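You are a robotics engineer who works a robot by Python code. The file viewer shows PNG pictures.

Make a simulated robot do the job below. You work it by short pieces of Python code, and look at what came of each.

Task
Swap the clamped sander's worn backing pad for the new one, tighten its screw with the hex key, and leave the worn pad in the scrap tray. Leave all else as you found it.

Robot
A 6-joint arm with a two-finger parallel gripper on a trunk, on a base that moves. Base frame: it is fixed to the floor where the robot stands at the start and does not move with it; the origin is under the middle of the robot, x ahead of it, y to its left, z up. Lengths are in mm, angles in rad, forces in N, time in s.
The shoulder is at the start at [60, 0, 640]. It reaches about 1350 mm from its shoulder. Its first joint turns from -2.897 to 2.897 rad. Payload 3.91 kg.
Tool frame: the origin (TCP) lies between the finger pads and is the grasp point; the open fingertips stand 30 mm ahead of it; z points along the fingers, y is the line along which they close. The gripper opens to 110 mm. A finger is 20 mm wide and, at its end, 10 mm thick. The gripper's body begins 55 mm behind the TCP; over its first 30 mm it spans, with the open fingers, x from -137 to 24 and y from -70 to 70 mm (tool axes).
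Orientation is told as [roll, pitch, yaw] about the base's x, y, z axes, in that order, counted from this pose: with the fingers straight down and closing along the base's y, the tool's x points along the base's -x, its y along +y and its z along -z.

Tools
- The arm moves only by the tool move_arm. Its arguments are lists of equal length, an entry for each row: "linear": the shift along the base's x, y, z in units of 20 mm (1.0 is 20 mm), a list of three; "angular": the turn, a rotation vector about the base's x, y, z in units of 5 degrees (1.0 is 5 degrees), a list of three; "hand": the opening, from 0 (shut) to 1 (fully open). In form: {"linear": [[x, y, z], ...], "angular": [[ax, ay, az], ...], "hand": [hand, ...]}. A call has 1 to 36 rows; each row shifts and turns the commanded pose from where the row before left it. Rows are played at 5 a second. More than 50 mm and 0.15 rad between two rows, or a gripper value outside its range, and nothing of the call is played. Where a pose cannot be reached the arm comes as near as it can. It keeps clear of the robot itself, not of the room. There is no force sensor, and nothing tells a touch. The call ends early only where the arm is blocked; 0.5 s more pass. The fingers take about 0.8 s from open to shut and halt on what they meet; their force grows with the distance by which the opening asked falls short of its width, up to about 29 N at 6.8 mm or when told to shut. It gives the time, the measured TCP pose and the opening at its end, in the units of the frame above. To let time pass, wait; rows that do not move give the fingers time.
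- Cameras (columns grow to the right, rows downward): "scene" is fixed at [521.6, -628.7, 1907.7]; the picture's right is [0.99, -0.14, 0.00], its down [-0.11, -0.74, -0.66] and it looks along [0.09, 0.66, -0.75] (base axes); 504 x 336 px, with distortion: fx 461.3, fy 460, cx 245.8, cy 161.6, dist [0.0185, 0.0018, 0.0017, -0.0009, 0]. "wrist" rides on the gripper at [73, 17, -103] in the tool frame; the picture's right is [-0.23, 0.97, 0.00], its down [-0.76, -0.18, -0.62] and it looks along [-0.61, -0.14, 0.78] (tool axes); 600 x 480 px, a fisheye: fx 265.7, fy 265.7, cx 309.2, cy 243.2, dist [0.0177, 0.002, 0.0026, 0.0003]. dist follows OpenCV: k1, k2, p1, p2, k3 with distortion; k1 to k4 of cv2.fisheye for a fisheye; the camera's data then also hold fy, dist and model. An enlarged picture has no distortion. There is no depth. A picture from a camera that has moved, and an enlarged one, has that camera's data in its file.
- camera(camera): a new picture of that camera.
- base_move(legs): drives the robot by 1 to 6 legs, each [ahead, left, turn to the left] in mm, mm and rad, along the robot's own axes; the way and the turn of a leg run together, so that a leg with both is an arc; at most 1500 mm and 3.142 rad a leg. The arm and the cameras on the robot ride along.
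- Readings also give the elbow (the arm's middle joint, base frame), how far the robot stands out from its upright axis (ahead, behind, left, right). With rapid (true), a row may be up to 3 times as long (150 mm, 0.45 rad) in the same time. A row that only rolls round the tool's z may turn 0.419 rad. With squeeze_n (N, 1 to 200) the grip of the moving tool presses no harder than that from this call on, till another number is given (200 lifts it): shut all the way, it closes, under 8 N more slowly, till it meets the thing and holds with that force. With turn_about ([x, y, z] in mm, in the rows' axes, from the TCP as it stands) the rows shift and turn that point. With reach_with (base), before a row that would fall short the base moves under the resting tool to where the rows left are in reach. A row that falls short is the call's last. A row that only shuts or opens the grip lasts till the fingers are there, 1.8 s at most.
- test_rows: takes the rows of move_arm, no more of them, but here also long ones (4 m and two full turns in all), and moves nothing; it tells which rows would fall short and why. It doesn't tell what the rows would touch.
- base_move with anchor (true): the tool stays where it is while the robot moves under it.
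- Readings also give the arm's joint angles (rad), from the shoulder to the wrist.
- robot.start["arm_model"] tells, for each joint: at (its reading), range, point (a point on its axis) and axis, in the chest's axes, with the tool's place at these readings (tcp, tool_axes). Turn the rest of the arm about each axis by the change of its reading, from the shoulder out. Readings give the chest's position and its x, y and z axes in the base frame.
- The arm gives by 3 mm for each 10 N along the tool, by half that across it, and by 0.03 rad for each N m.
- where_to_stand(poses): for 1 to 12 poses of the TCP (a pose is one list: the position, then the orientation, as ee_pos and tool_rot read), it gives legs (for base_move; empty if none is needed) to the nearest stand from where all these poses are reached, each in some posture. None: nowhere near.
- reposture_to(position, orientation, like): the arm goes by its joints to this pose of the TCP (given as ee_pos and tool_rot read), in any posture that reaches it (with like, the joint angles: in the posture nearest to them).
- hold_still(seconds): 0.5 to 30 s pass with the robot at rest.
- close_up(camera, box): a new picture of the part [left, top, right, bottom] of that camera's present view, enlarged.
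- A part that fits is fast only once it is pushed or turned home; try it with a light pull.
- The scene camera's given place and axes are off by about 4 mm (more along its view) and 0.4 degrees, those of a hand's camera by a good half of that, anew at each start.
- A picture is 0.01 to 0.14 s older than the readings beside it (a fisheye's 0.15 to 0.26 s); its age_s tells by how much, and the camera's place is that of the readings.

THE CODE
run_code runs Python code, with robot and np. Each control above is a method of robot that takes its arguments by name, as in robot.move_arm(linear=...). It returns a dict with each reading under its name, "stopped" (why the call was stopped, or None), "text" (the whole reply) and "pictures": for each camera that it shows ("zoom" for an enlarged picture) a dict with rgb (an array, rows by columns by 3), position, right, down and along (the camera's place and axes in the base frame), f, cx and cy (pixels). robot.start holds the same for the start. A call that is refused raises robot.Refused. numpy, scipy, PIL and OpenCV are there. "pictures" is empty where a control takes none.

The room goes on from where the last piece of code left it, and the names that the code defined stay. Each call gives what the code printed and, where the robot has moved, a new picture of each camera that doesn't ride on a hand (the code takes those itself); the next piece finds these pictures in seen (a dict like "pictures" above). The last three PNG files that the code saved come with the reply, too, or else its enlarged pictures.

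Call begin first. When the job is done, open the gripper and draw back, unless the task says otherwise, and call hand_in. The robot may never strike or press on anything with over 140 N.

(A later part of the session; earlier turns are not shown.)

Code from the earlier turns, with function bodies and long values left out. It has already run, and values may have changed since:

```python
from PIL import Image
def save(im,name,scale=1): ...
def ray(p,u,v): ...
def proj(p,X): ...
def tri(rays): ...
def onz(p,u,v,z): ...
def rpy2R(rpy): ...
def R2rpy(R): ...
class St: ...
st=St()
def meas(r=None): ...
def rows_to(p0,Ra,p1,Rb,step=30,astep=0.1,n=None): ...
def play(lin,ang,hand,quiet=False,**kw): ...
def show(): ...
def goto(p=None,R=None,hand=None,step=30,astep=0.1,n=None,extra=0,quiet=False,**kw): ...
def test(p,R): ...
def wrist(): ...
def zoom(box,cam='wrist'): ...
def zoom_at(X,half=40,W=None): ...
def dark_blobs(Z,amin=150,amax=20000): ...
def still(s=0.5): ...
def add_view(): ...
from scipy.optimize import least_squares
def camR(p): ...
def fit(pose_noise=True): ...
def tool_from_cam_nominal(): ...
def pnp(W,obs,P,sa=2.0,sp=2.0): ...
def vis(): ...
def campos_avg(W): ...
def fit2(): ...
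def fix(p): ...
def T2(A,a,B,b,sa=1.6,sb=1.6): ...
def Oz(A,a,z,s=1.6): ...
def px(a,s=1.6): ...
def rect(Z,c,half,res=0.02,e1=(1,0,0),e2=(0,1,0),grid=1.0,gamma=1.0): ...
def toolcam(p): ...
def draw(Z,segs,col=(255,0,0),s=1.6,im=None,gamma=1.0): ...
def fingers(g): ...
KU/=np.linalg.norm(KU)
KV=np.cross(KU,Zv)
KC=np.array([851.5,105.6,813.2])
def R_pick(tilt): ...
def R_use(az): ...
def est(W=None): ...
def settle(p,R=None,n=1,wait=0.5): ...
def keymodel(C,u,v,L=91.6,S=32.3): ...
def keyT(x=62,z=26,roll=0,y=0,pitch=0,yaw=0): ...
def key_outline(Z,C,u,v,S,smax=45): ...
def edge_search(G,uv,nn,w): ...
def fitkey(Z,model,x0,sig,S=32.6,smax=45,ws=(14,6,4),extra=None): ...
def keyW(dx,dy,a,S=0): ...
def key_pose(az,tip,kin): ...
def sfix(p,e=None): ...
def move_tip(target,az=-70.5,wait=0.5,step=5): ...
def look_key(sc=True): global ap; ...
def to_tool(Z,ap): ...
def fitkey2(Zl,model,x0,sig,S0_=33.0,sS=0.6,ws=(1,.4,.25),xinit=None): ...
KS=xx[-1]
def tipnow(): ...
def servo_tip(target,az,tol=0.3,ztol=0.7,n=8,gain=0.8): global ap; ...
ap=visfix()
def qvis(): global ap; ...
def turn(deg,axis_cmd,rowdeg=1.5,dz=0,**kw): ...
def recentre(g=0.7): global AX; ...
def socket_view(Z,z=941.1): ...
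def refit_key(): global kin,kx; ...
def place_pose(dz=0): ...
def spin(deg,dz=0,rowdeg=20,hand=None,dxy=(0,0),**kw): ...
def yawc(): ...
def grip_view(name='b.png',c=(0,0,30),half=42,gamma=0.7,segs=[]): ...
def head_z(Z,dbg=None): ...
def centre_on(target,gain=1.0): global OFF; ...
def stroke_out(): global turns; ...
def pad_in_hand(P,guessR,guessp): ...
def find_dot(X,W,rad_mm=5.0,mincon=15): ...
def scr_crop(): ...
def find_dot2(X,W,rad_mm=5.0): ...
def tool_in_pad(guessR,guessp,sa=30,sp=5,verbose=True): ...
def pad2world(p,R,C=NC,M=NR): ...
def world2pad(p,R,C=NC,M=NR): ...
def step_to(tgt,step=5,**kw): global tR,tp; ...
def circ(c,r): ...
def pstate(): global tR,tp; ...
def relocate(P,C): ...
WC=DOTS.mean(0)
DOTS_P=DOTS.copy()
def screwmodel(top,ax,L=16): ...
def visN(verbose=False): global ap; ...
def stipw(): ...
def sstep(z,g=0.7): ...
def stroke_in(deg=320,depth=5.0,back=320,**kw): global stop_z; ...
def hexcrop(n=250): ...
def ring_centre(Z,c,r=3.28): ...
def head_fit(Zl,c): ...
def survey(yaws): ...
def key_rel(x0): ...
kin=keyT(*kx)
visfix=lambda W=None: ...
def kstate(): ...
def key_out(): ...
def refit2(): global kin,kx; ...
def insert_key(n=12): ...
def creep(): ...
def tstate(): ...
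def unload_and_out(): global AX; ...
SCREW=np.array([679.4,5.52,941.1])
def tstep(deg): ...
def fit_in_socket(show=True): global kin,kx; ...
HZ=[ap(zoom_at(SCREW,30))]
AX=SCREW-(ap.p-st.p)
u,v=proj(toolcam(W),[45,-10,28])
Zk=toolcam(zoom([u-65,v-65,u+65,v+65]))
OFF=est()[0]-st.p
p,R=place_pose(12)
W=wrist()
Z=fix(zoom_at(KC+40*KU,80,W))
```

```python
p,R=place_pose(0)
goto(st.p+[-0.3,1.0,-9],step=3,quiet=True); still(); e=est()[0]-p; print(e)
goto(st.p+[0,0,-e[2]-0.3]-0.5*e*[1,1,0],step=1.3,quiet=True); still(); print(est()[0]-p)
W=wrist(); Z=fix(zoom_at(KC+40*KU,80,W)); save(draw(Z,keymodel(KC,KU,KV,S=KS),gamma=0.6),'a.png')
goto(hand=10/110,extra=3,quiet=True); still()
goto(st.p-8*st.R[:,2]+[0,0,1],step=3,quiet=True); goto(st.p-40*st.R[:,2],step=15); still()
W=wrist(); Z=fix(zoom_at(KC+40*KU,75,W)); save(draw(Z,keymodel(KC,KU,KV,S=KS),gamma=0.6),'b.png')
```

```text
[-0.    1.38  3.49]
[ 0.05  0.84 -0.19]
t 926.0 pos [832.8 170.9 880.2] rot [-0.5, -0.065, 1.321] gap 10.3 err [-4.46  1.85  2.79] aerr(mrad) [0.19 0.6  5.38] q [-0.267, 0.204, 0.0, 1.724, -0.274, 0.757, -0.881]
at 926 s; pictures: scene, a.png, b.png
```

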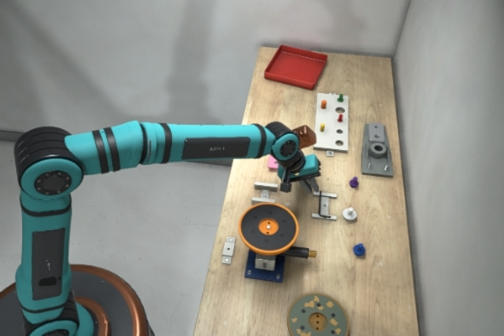

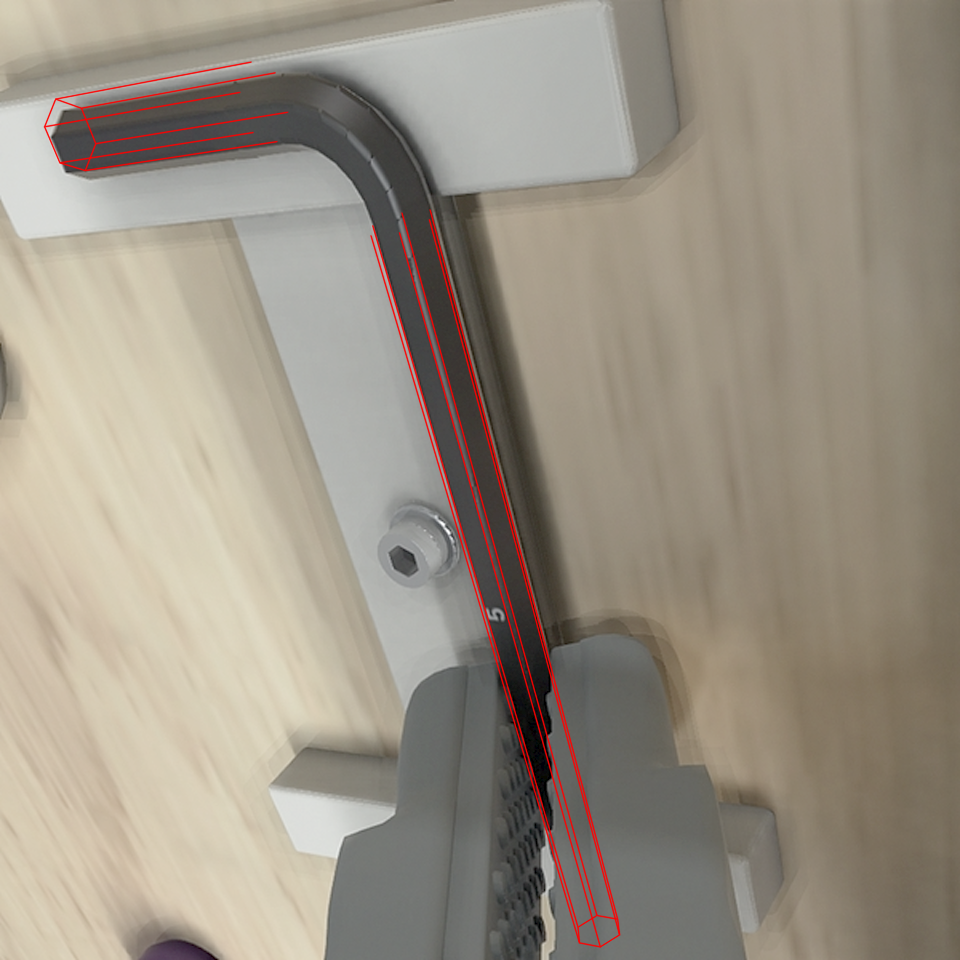

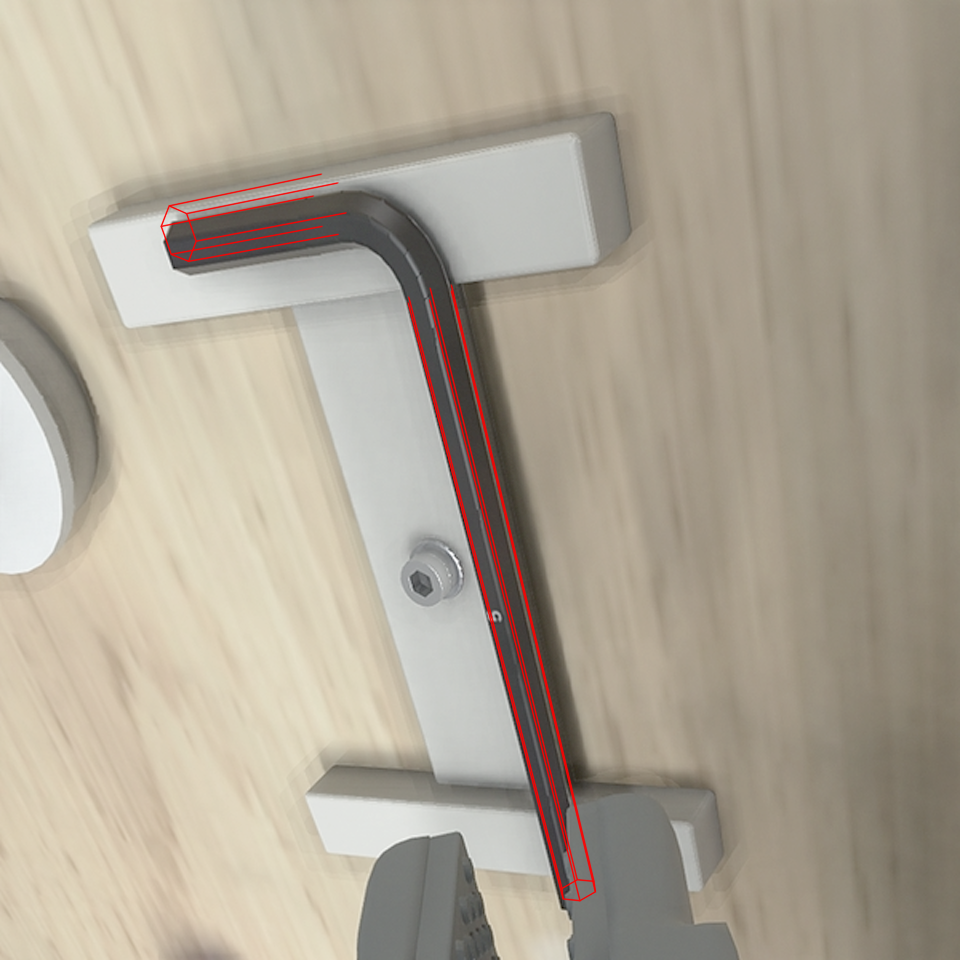

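```python
goto(st.p+[-20,0,160])
goto([790,60,1080],[0,0,0],hand=62/110)
goto([769,-247,1040],[0,0,0])
still()
W=wrist(); save(W,'w.png',1.5)
print(est(W)[0]-st.p)
print(robot.where_to_stand(poses=[[932,750,860,0,0,0],[932,750,1000,0,0,0]])['text'])
```

```text
t 928.1 pos [ 811.7  170.7 1039.6] rot [-0.499, -0.065, 1.321] gap 10.3 err [-5.56  1.65  2.19] aerr(mrad) [0.44 1.57 5.44] q [-0.274, 0.134, 0.0, 1.518, -0.223, 1.026, -0.958]
t 931.6 pos [ 786.9   62.4 1082. ] rot [-0.002, -0.005, -0.002] gap 61.7 err [-3.1  2.4  2. ] aerr(mrad) [-2. -5. -2.] q [-0.086, 0.23, 0.0, 1.271, -0.002, 1.632, 0.087]
t 934.9 pos [ 770.7 -244.5 1043.9] rot [0.0, -0.004, -0.001] gap 61.7 err [1.7 2.5 3.9] aerr(mrad) [-0. -4. -1.] q [0.333, 0.262, 0.0, 1.295, 0.002, 1.576, -0.332]
[0.12 3.32 4.44]
legs: [[300.0, 300.0, 0.0]]
at 935 s; pictures: scene, w.png
```

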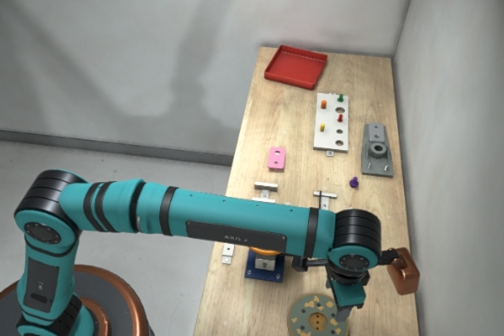

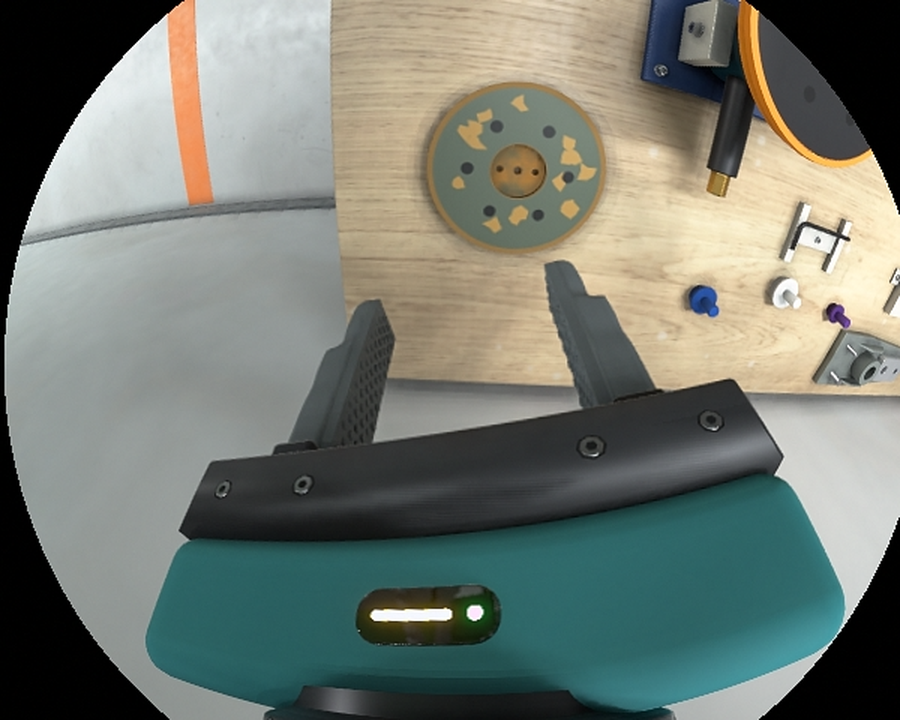

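```python
for p in ([800,600,1100],[850,650,1050],[880,700,1000],[932,750,860],[900,760,860]):
    print(p); test(p,[0,0,0])
S=seen['scene']; Sf=sfix(S)
for uv in [(0,135),(100,150),(230,168)]: print(onz(Sf,*uv,0))
z=robot.close_up(camera='scene',box=[245,25,355,105]); save(z['pictures']['zoom'],'tray.png')
```

```text
[800, 600, 1100]
would fall short: row 10 (row 10: joint 5 at its end (1 is at the shoulder); short by 41.0 mm and 0.0 rad; no clear posture reaches the last pose from here; it does with the base 200.0 mm ahead and 0.0 to the left; it does with the tool turned by [0.367, -0.367, 0.0] rad about the base axes; with reach_with the robot looks for a place from which the rows are in reach)
[850, 650, 1050]
would fall short: row 10 (row 10: joint 5 at its end (1 is at the shoulder); short by 91.0 mm and 0.0 rad; no clear posture reaches the last pose from here; it does with the base 141.0 mm ahead and 141.0 to the left; with reach_with the robot looks for a place from which the rows are in reach)
[880, 700, 1000]
would fall short: row 9, 10 (row 9: joint 5 at its end (1 is at the shoulder); short by 35.0 mm and 0.0 rad; no clear posture reaches the last pose from here; it does with the base 141.0 mm ahead and 141.0 to the left; with reach_with the robot looks for a place from which the rows are in reach)
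[932, 750, 860]
would fall short: row 9, 10 (row 9: the arm is stretched; short by 33.0 mm and 0.0 rad; no clear posture reaches the last pose from here; it does with the base 141.0 mm ahead and 141.0 to the left; with reach_with the robot looks for a place from which the rows are in reach)
[900, 760, 860]
would fall short: row 9, 10 (row 9: the arm is stretched; short by 7.0 mm and 0.0 rad; no clear posture reaches the last pose from here; it does with the base 141.0 mm ahead and 141.0 to the left; with reach_with the robot looks for a place from which the rows are in reach)
[-602.09 1467.81   -0.  ]
[ -24.46 1266.07    0.  ]
[ 687.63 1029.79    0.  ]
at 935 s; pictures: scene, tray.png
```

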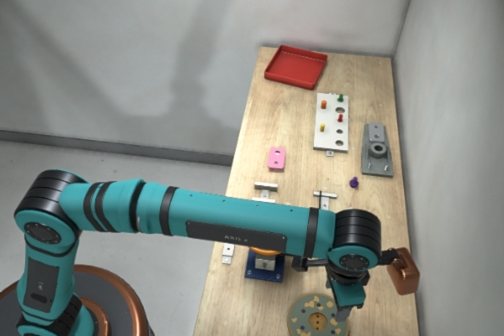

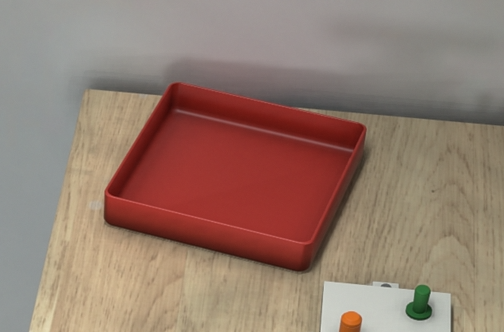

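```python
R0=rpy2R([0,0,0])
print(WC)
G=np.array([768.75,-247.1,841.7])
off=est()[0]-st.p
goto(G+[0,0,45]-off,R0); still()
settle(G+[0,0,45],R0)
W=wrist(); Wf=fix(W)
im=Image.fromarray(W['rgb']).resize((1200,960),Image.LANCZOS)
from PIL import ImageDraw
d=ImageDraw.Draw(im)
for Rr in (23,74.5):
    a=np.linspace(0,2*np.pi,48)
    P=np.stack([768.75+Rr*np.cos(a),-199.5+Rr*np.sin(a),816.7+0*a],1)
    for u,v in proj(Wf,P): d.ellipse([2*u+.5-1.5,2*v+.5-1.5,2*u+.5+1.5,2*v+.5+1.5],fill=(255,0,0))
im.save('w.png')
```

```text
[ 768.75 -199.53  816.68]
t 937.0 pos [ 765.8 -249.4  885.1] rot [0.0, -0.004, -0.002] gap 61.7 err [-2.83  1.02  2.84] aerr(mrad) [-0. -4. -2.] q [0.34, 0.272, 0.0, 1.571, 0.002, 1.29, -0.339]
settled [-0.64  0.87 -0.2 ] [-0.37 -4.1  -0.36]
at 939 s; pictures: scene, w.png
```

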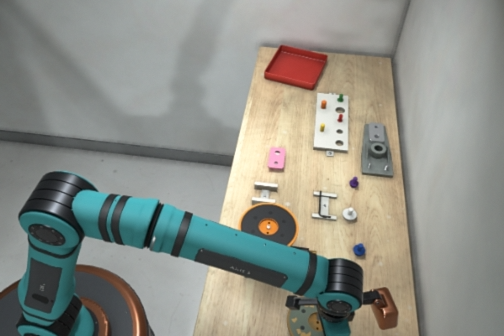

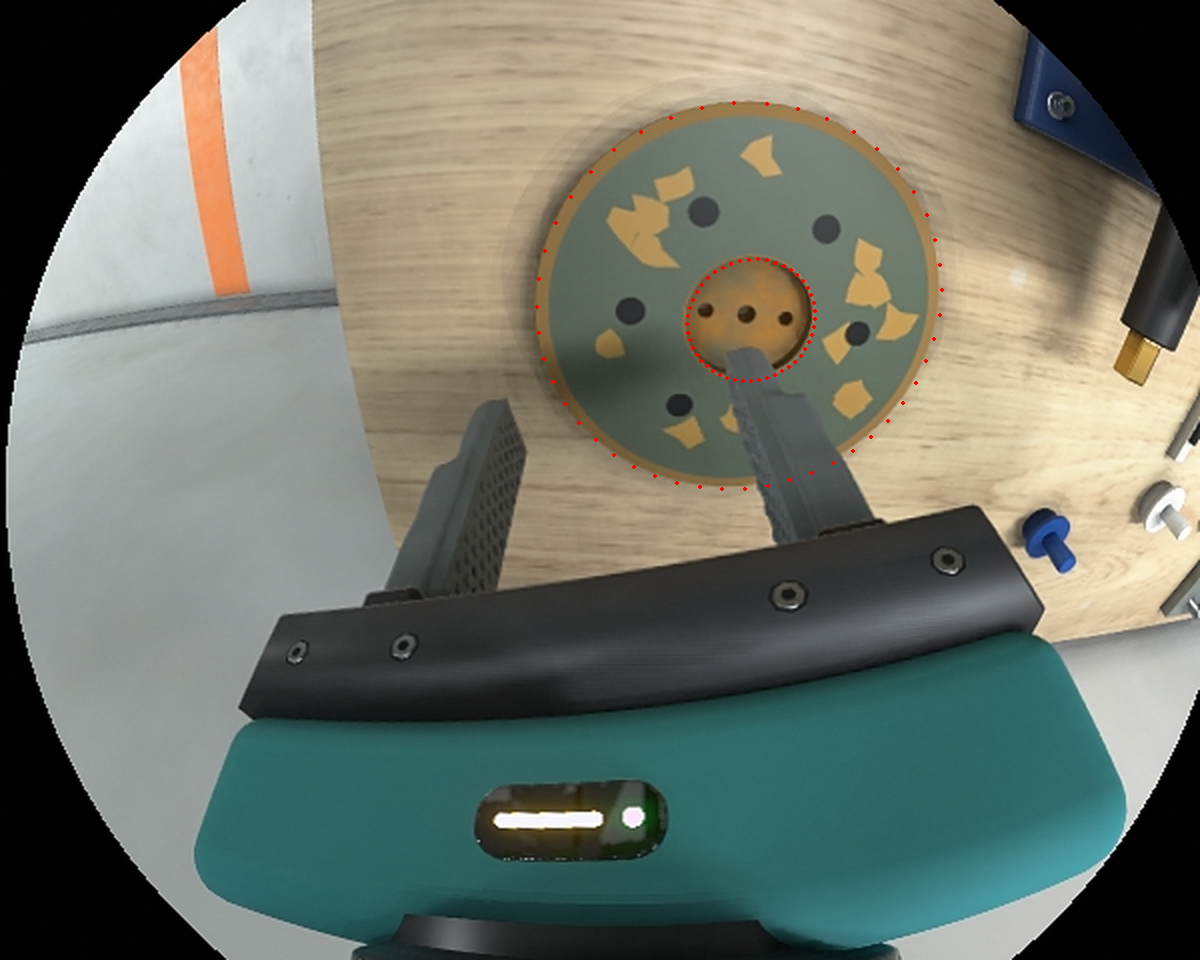

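```python
goto(st.p+[0,0,-36],step=12); still()
settle(G+[0,0,9],None)
pe,Re=est()
goto(st.p+(G-pe),step=4); still()
pe,Re=est(); print(pe-G, pe-st.p)
W=wrist(); save(W,'w.png',1.5)
```

```text
t 939.7 pos [ 768.  -245.8  848.9] rot [0.0, -0.004, -0.002] gap 61.7 err [-3.2   2.05  1.5 ] aerr(mrad) [-0.63 -6.82 -4.61] q [0.335, 0.288, 0.0, 1.618, 0.002, 1.227, -0.335]
settled [ 0.67 -0.48 -0.08] None
t 942.5 pos [ 768.4 -246.4  842.7] rot [0.0, -0.004, -0.002] gap 61.7 err [-2.92  1.58  2.79] aerr(mrad) [-0.63 -6.82 -4.61] q [0.335, 0.291, 0.0, 1.627, 0.002, 1.215, -0.335]
[0.23 0.57 1.26] [-2.34  1.45  3.05]
at 943 s; pictures: scene, w.png
```

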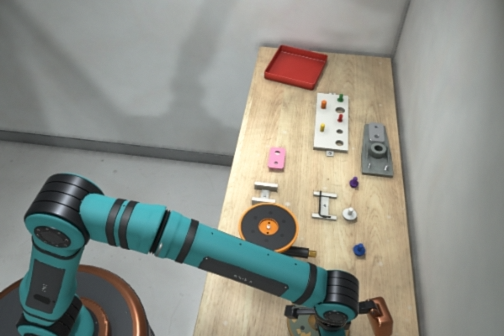

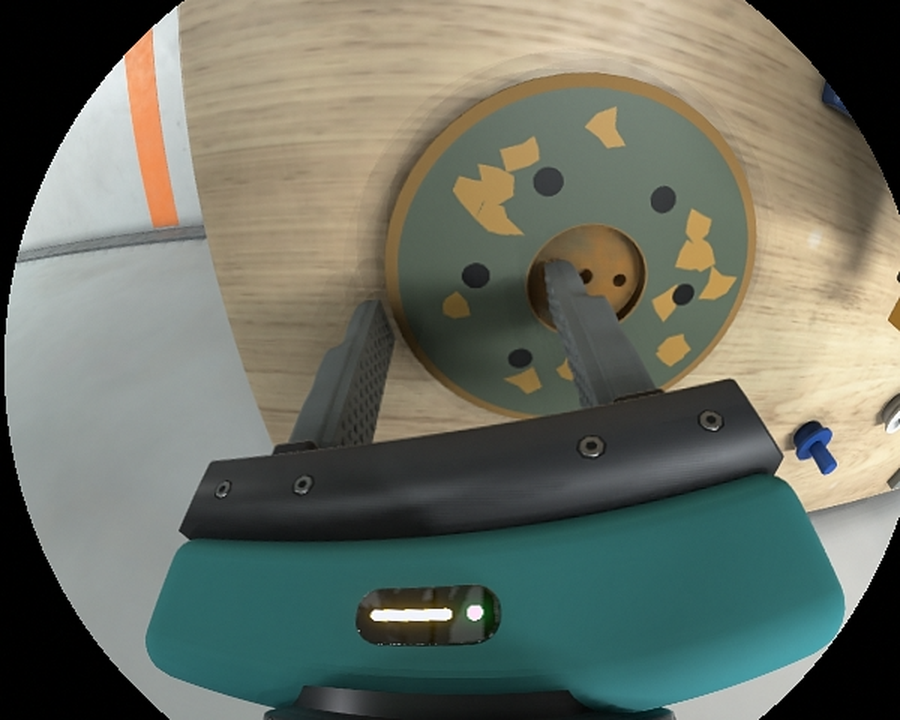

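```python
goto(st.p+[0,-0.4,-1.2]); still()
print(est()[0]-G)
goto(hand=0.0,n=1,extra=4); still()
p0,Rq=pad_in_hand(DOTS_P,R0,G); print(p0-G)
goto(st.p+[0,0,25],step=6); still()
p1,R1=pad_in_hand(DOTS_P,Rq,p0); print(p1-G, st.last['finger_gap'])
W=wrist(); save(W,'w.png',1.5)
```

```text
t 943.5 pos [ 769.3 -247.2  841.6] rot [0.0, -0.004, -0.002] gap 61.7 err [-2.02  1.18  2.89] aerr(mrad) [-0.63 -6.82 -4.61] q [0.335, 0.293, 0.0, 1.625, 0.002, 1.215, -0.335]
[0.25 0.46 0.56]
t 945.4 pos [ 769.8 -246.1  842.6] rot [0.0, -0.004, -0.001] gap 53.2 err [-1.52  2.28  3.89] aerr(mrad) [-0.62 -6.82 -3.61] q [0.335, 0.293, 0.0, 1.625, 0.002, 1.216, -0.335]
in hand [0, 1, 2, 4, 5] [-0.53 -4.38  4.53  0.39 -0.06  0.64] 1.8
[ 0.39 -0.06  0.64]
t 947.5 pos [ 769.5 -247.2  866.6] rot [0.0, -0.001, -0.002] gap 53.2 err [-1.82  1.18  2.89] aerr(mrad) [-0.63 -3.82 -4.61] q [0.337, 0.284, 0.0, 1.593, 0.0, 1.258, -0.335]
in hand [0, 1, 2, 4, 5] [ 0.54 -0.84  0.31 -0.03 -0.03 -0.01] 0.7
[ 0.36 -0.09  0.63] 53.2
at 948 s; pictures: scene, w.png
```

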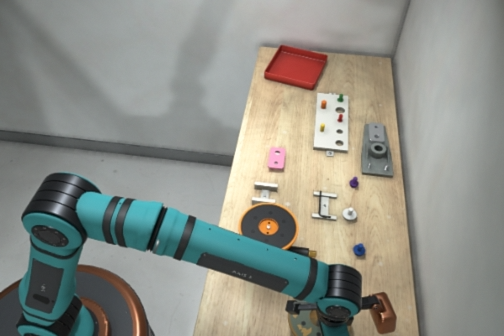

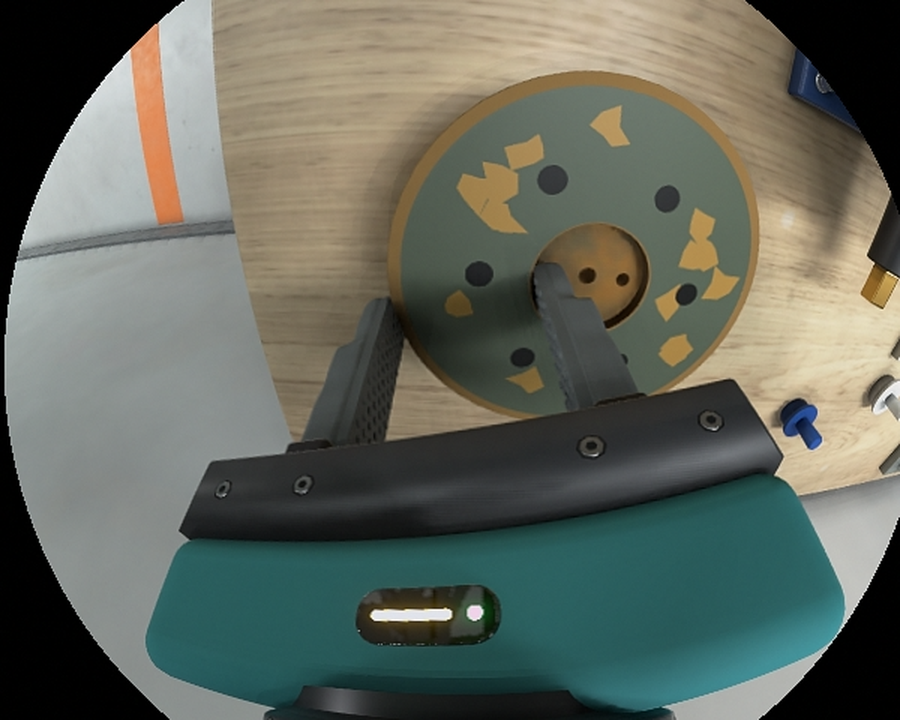

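```python
goto(st.p+[0,0,190],step=20); still()
p1,R1=pad_in_hand(DOTS_P,R1,p1); print(p1-G)
r=robot.base_move(legs=[[130,450,0]]); print(r['text'])
st.last=r; still(); st.p,st.R=meas()
print(st.p, st.last['tool_rot'], st.last['robot x, y, heading'], st.last['finger_gap'])
p1,R1=pad_in_hand(DOTS_P,R1,p1); print(p1-G)
W=wrist(); save(W,'w.png',1.5)
```

```text
t 950.4 pos [ 769.  -245.9 1056.1] rot [0.0, -0.003, -0.002] gap 53.2 err [-2.32  2.48  2.39] aerr(mrad) [-0.63 -5.82 -4.61] q [0.335, 0.264, 0.0, 1.274, 0.0, 1.597, -0.335]
in hand [0, 1, 2, 4, 5] [-0.54  0.42  0.18 -0.    0.    0.06] 0.3
[ 0.36 -0.09  0.7 ]
time_s: 953.9
ee_pos: [899.9, 214.0, 1055.6]
tool_rot: [-0.001, -0.003, 0.004]
finger_gap: 53.2
joint angles: [0.337, 0.264, 0.0, 1.274, 0.002, 1.597, -0.335]
elbow: [377.0, 394.3, 1197.7]
robot x, y, heading: [131.8, 456.6, 0.007]
stands out: [907.0, 305.0, 305.0, 305.0]
chest position: [192.7, 456.7, 639.5]
chest axes: [[1.0, 0.0052, -0.0041], [-0.0052, 1.0, 0.0014], [0.0041, -0.0013, 1.0]]
[ 900.1  214.3 1055.6] [-0.001, -0.002, 0.004] [131.7, 456.5, 0.007] 53.2
in hand [0, 1, 2, 4, 5] [ 0.18  0.29  0.37  0.01 -0.01  0.02] 0.4
[ 0.37 -0.1   0.72]
at 954 s; pictures: scene, w.png
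```

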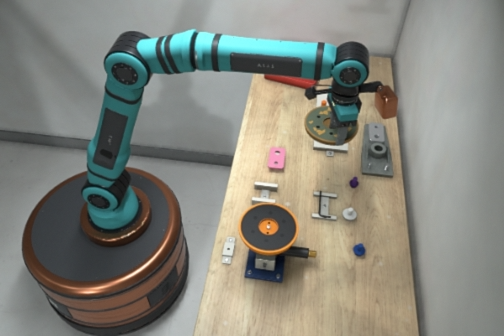

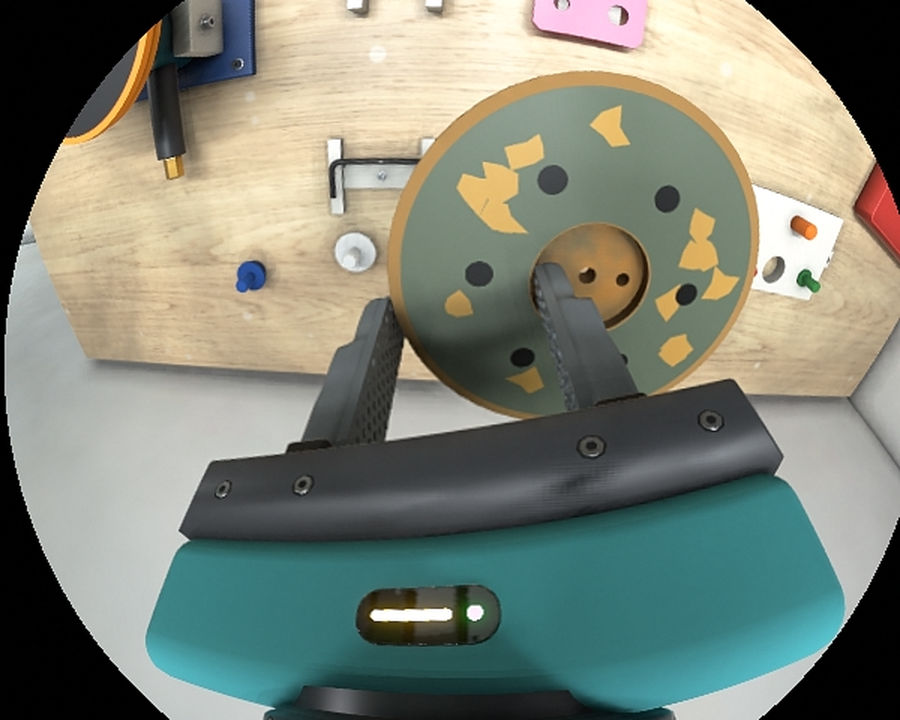

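```python
yaw=np.radians(-28)
RT=rpy2R([0,0,yaw])
test([910,755,842],RT)
goto([900,560,1030],RT,step=22,astep=0.05); still()
WA=wrist(); save(WA,'wa.png',2); WAf=fix(WA)
goto([1000,650,1030],RT,step=20); still()
WB=wrist(); save(WB,'wb.png',2); WBf=fix(WB)
print(est(WB)[0]-st.p)
```

```text
every row is in reach
t 958.8 pos [ 901.   559.1 1029.4] rot [0.003, 0.005, -0.482] gap 53.2 err [ 1.  -0.9 -0.6] aerr(mrad) [4.99 3.02 6.68] q [-0.136, 0.202, 0.0, 1.401, 0.003, 1.534, 0.623]
t 961.3 pos [ 998.3  650.9 1026.7] rot [0.003, 0.005, -0.482] gap 53.2 err [-1.7  0.9 -3.3] aerr(mrad) [4.99 3.02 6.68] q [-0.229, 0.415, 0.0, 1.105, 0.003, 1.618, 0.716]
[-1.59 -0.07 -2.22]
at 962 s; pictures: scene, wa.png, wb.png
```

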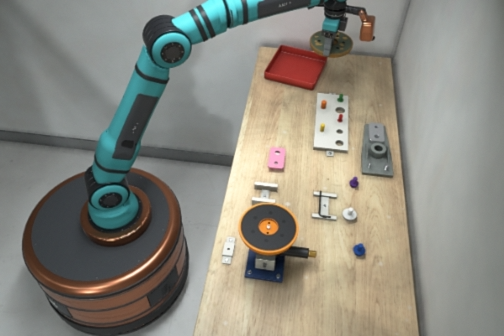

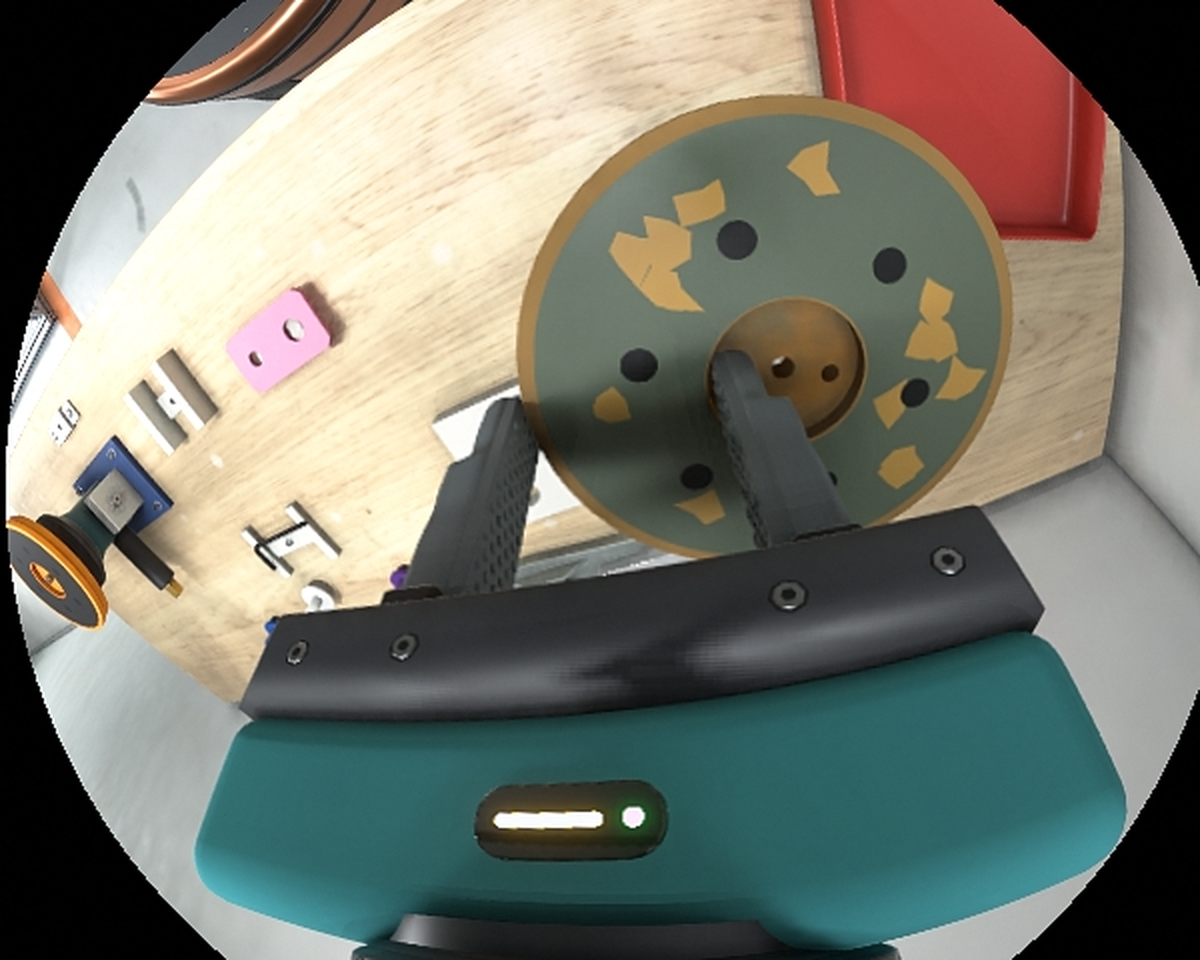

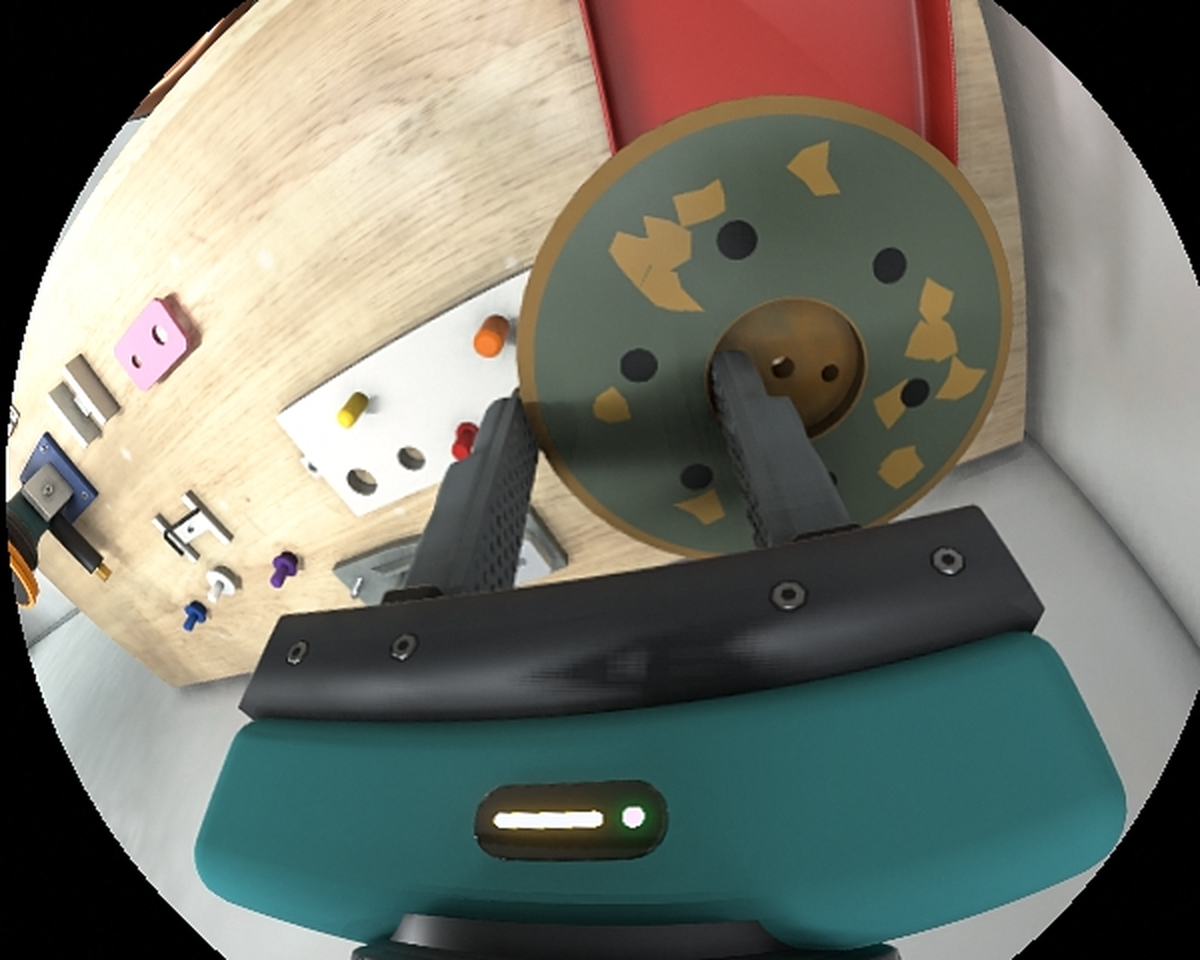

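```python
ux=np.array([np.cos(yaw),np.sin(yaw),0]); uy=np.array([-np.sin(yaw),np.cos(yaw),0]); C0=np.array([932,797,0.])
def loc(X): return np.round([(X-C0)@ux,(X-C0)@uy,X[2]],1)
for nm,Wf,pts in (('A',WAf,[(829,0),(836,50),(843,98),(1105,120),(1098,220),(1085,239),(1010,238)]),('B',WBf,[(585,0),(602,75),(617,148),(951,0),(957,80),(957,160)])):
    for u,v in pts: print(nm,(u,v),[loc(onz(Wf,u/2-.25,v/2-.25,z)) for z in (825,835)])
goto(C0-60*ux-47.6*uy+[0,0,1000],RT,step=20); still()
WC_=wrist(); save(WC_,'wc.png',2); WCf=fix(WC_)
goto(C0-47.6*uy+[0,0,930],RT,step=15); still()
WD=wrist(); save(WD,'wd.png',2); WDf=fix(WD)
print(est(WD)[0]-st.p)
```

```text
A (829, 0) [array([-47.1, -81.8, 825. ]), array([-45.2, -86. , 835. ])]
A (836, 50) [array([-17.7, -82.7, 825. ]), array([-16.8, -86.8, 835. ])]
A (843, 98) [array([ 10.3, -82.7, 825. ]), array([ 10.4, -86.8, 835. ])]
A (1105, 120) [array([ 16.8, 121.4, 825. ]), array([ 16.6, 110.7, 835. ])]
A (1098, 220) [array([ 89.3, 120.4, 825. ]), array([ 86.7, 109.7, 835. ])]
A (1085, 239) [array([103.7, 108.3, 825. ]), array([100.7,  98. , 835. ])]
A (1010, 238) [array([101.9,  34.7, 825. ]), array([ 98.9,  26.8, 835. ])]
B (585, 0) [array([-20.2, -83.5, 825. ]), array([-17.8, -83.5, 835. ])]
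B (602, 75) [array([ 23.2, -84.8, 825. ]), array([ 24.3, -84.7, 835. ])]
B (617, 148) [array([ 64.9, -86.4, 825. ]), array([ 64.6, -86.3, 835. ])]
B (951, 0) [array([ -5.5, 120.5, 825. ]), array([ -3.5, 113.8, 835. ])]
B (957, 80) [array([ 43.4, 118.4, 825. ]), array([ 43.8, 111.9, 835. ])]
B (957, 160) [array([ 92.9, 115.1, 825. ]), array([ 91.6, 108.6, 835. ])]
t 964.4 pos [856.8 783.7 997.5] rot [-0.005, 0.002, -0.491] gap 53.2 err [ 0.12  0.56 -2.5 ] aerr(mrad) [-3.47  4.12 -2.3 ] q [-0.452, 0.246, 0.0, 1.403, 0.0, 1.492, 0.948]
t 966.9 pos [909.3 755.5 929.8] rot [-0.005, 0.002, -0.491] gap 53.2 err [-0.35  0.53 -0.2 ] aerr(mrad) [-3.47  4.12 -2.3 ] q [-0.387, 0.316, 0.0, 1.431, 0.0, 1.393, 0.883]
[-0.82  0.46 -0.13]
at 967 s; pictures: scene, wc.png, wd.png
```

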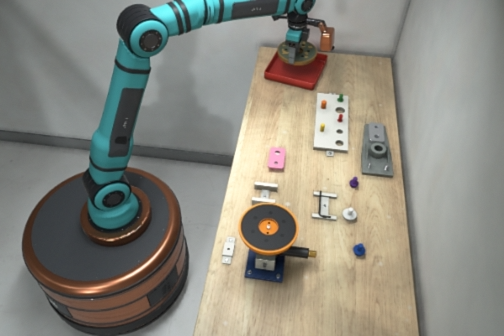

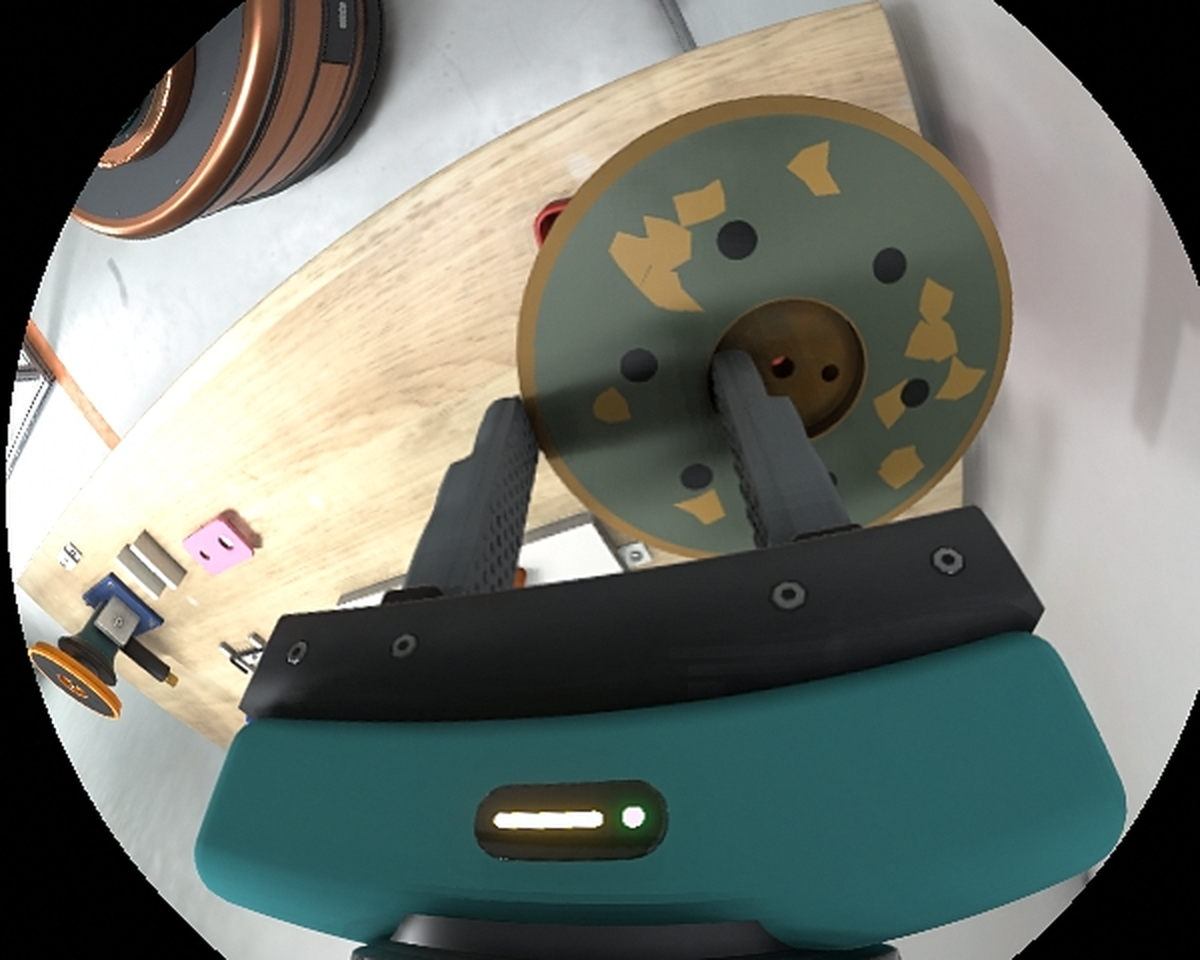

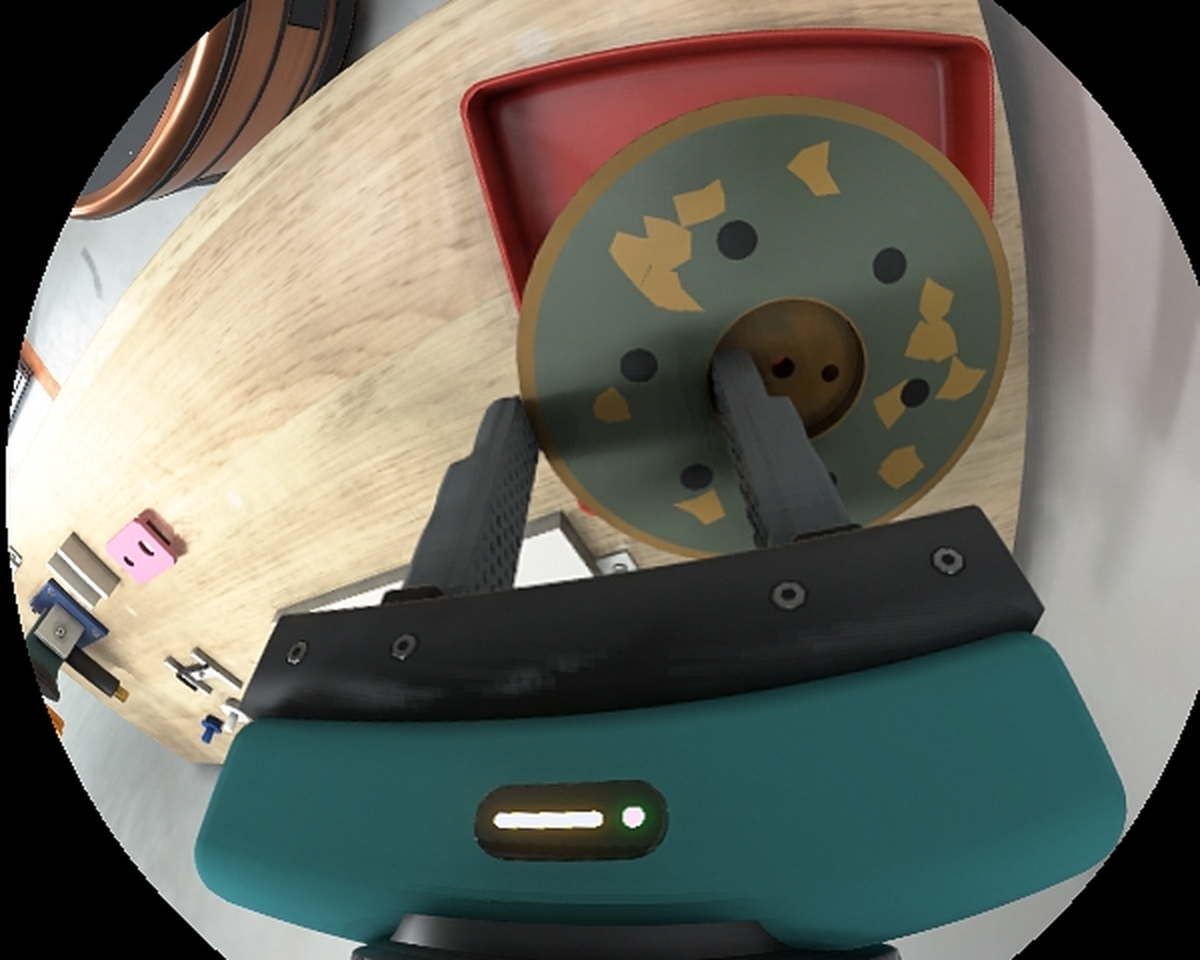

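```python
# outer silhouette points of the rim, by side
obsT={'-y':[(WAf,829,0),(WAf,836,50),(WAf,843,98),(WBf,580,0),(WBf,597,75),(WBf,612,152),(WDf,468,140),(WDf,492,225),(WDf,518,305)],
      '+y':[(WAf,1105,120),(WAf,1098,220),(WBf,951,0),(WBf,957,80),(WBf,957,160),(WDf,993,70),(WDf,995,140),(WDf,993,210)],
      '+x':[(WAf,1080,240),(WAf,1010,239)],
      '-x':[(WDf,490,78),(WDf,600,51),(WDf,750,32),(WDf,850,28),(WDf,965,35),(WCf,565,198)]}
obsT['-y']=obsT['-y'][3:]
def resT(e):
    cx,cy,a,hx,hy,z=e; ex=np.array([np.cos(a),np.sin(a),0]); ey=np.array([-np.sin(a),np.cos(a),0]); out=[]
    for k,L in obsT.items():
        for Wf,u,v in L:
            X=onz(Wf,u/2-.25,v/2-.25,z)-[cx,cy,0]
            s=1 if k[0]=='+' else -1
            out.append(s*(X@(ex if k[1]=='x' else ey))-(hx if k[1]=='x' else hy))
    return np.array(out)
s=least_squares(resT,[932,797,yaw,100,100,830]); print(s.x,np.degrees(s.x[2])); print(np.round(s.fun,1))
TC=np.array([s.x[0],s.x[1],0]); print(loc(TC))
z=robot.close_up(camera='scene',box=[245,15,355,95]); save(z['pictures']['zoom'],'tray.png',1.5)
```

```text
[937.7  809.74  -0.52 100.39 100.72 832.46] -30.065035887399404
[-0.3 -0.5  0.1  0.5  0.6 -0.3 -0.6  0.9  0.7  0.4 -1.1 -0.2  0.  -0.1 -0.3  0.3 -0.1 -0.2 -0.6 -0.2 -0.1  1.2]
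[-0.9 13.9  0. ]
at 967 s; pictures: tray.png
```

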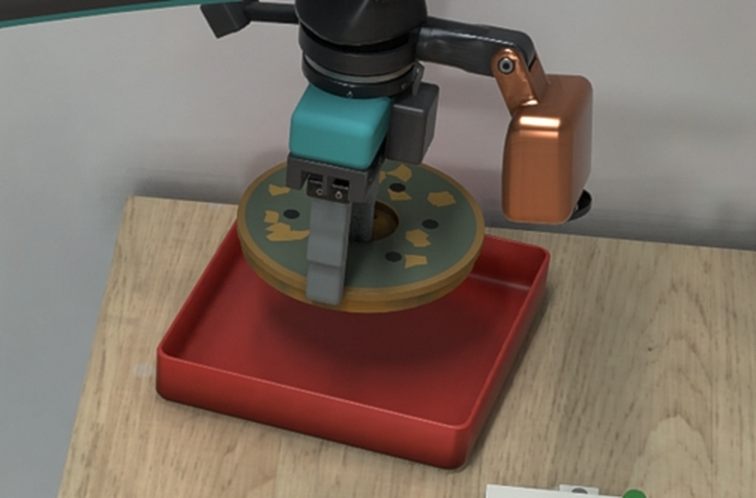

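```python
ya=s.x[2]; RT=rpy2R([0,0,ya]); ex=np.array([np.cos(ya),np.sin(ya),0]); ey=np.array([-np.sin(ya),np.cos(ya),0])
PT=TC+(8-47.6)*ey
goto(PT+[0,0,890],RT,step=10,astep=0.03); still()
settle(PT+[0,0,890],RT)
z=robot.close_up(camera='scene',box=[245,15,355,95]); save(z['pictures']['zoom'],'tray0.png',1.5)
goto(st.p+[0,0,-35],step=7); still()
print(est()[0]-PT, est()[0]-st.p)
p1,R1=pad_in_hand(DOTS_P,R1,p1); print(p1-G)
W=wrist(); save(W,'w.png',2)
z=robot.close_up(camera='scene',box=[245,15,355,95]); save(z['pictures']['zoom'],'tray.png',1.5)
```

```text
t 968.9 pos [917.3 776.2 889.8] rot [-0.003, -0.001, -0.526] gap 53.2 err [-0.56  0.73 -0.2 ] aerr(mrad) [-3.1   0.64 -1.27] q [-0.41, 0.351, 0.0, 1.454, -0.002, 1.333, 0.941]
settled [-0.02 -1.44  0.51] [-1.92  1.4  -0.89]
t 971.8 pos [917.4 775.  855.2] rot [-0.003, -0.001, -0.526] gap 53.1 err [-0.92  0.92 -0.59] aerr(mrad) [-4.29  1.49 -0.84] q [-0.407, 0.361, 0.0, 1.501, -0.002, 1.276, 0.939]
[  1.39  -0.87 855.91] [0.93 0.51 0.12]
in hand [0, 1, 2, 4, 5] [ 1.26  1.67  0.15 -0.21 -0.22  0.26] 82.8
[ 0.16 -0.32  0.97]
at 972 s; pictures: scene, tray0.png, w.png, tray.png
```

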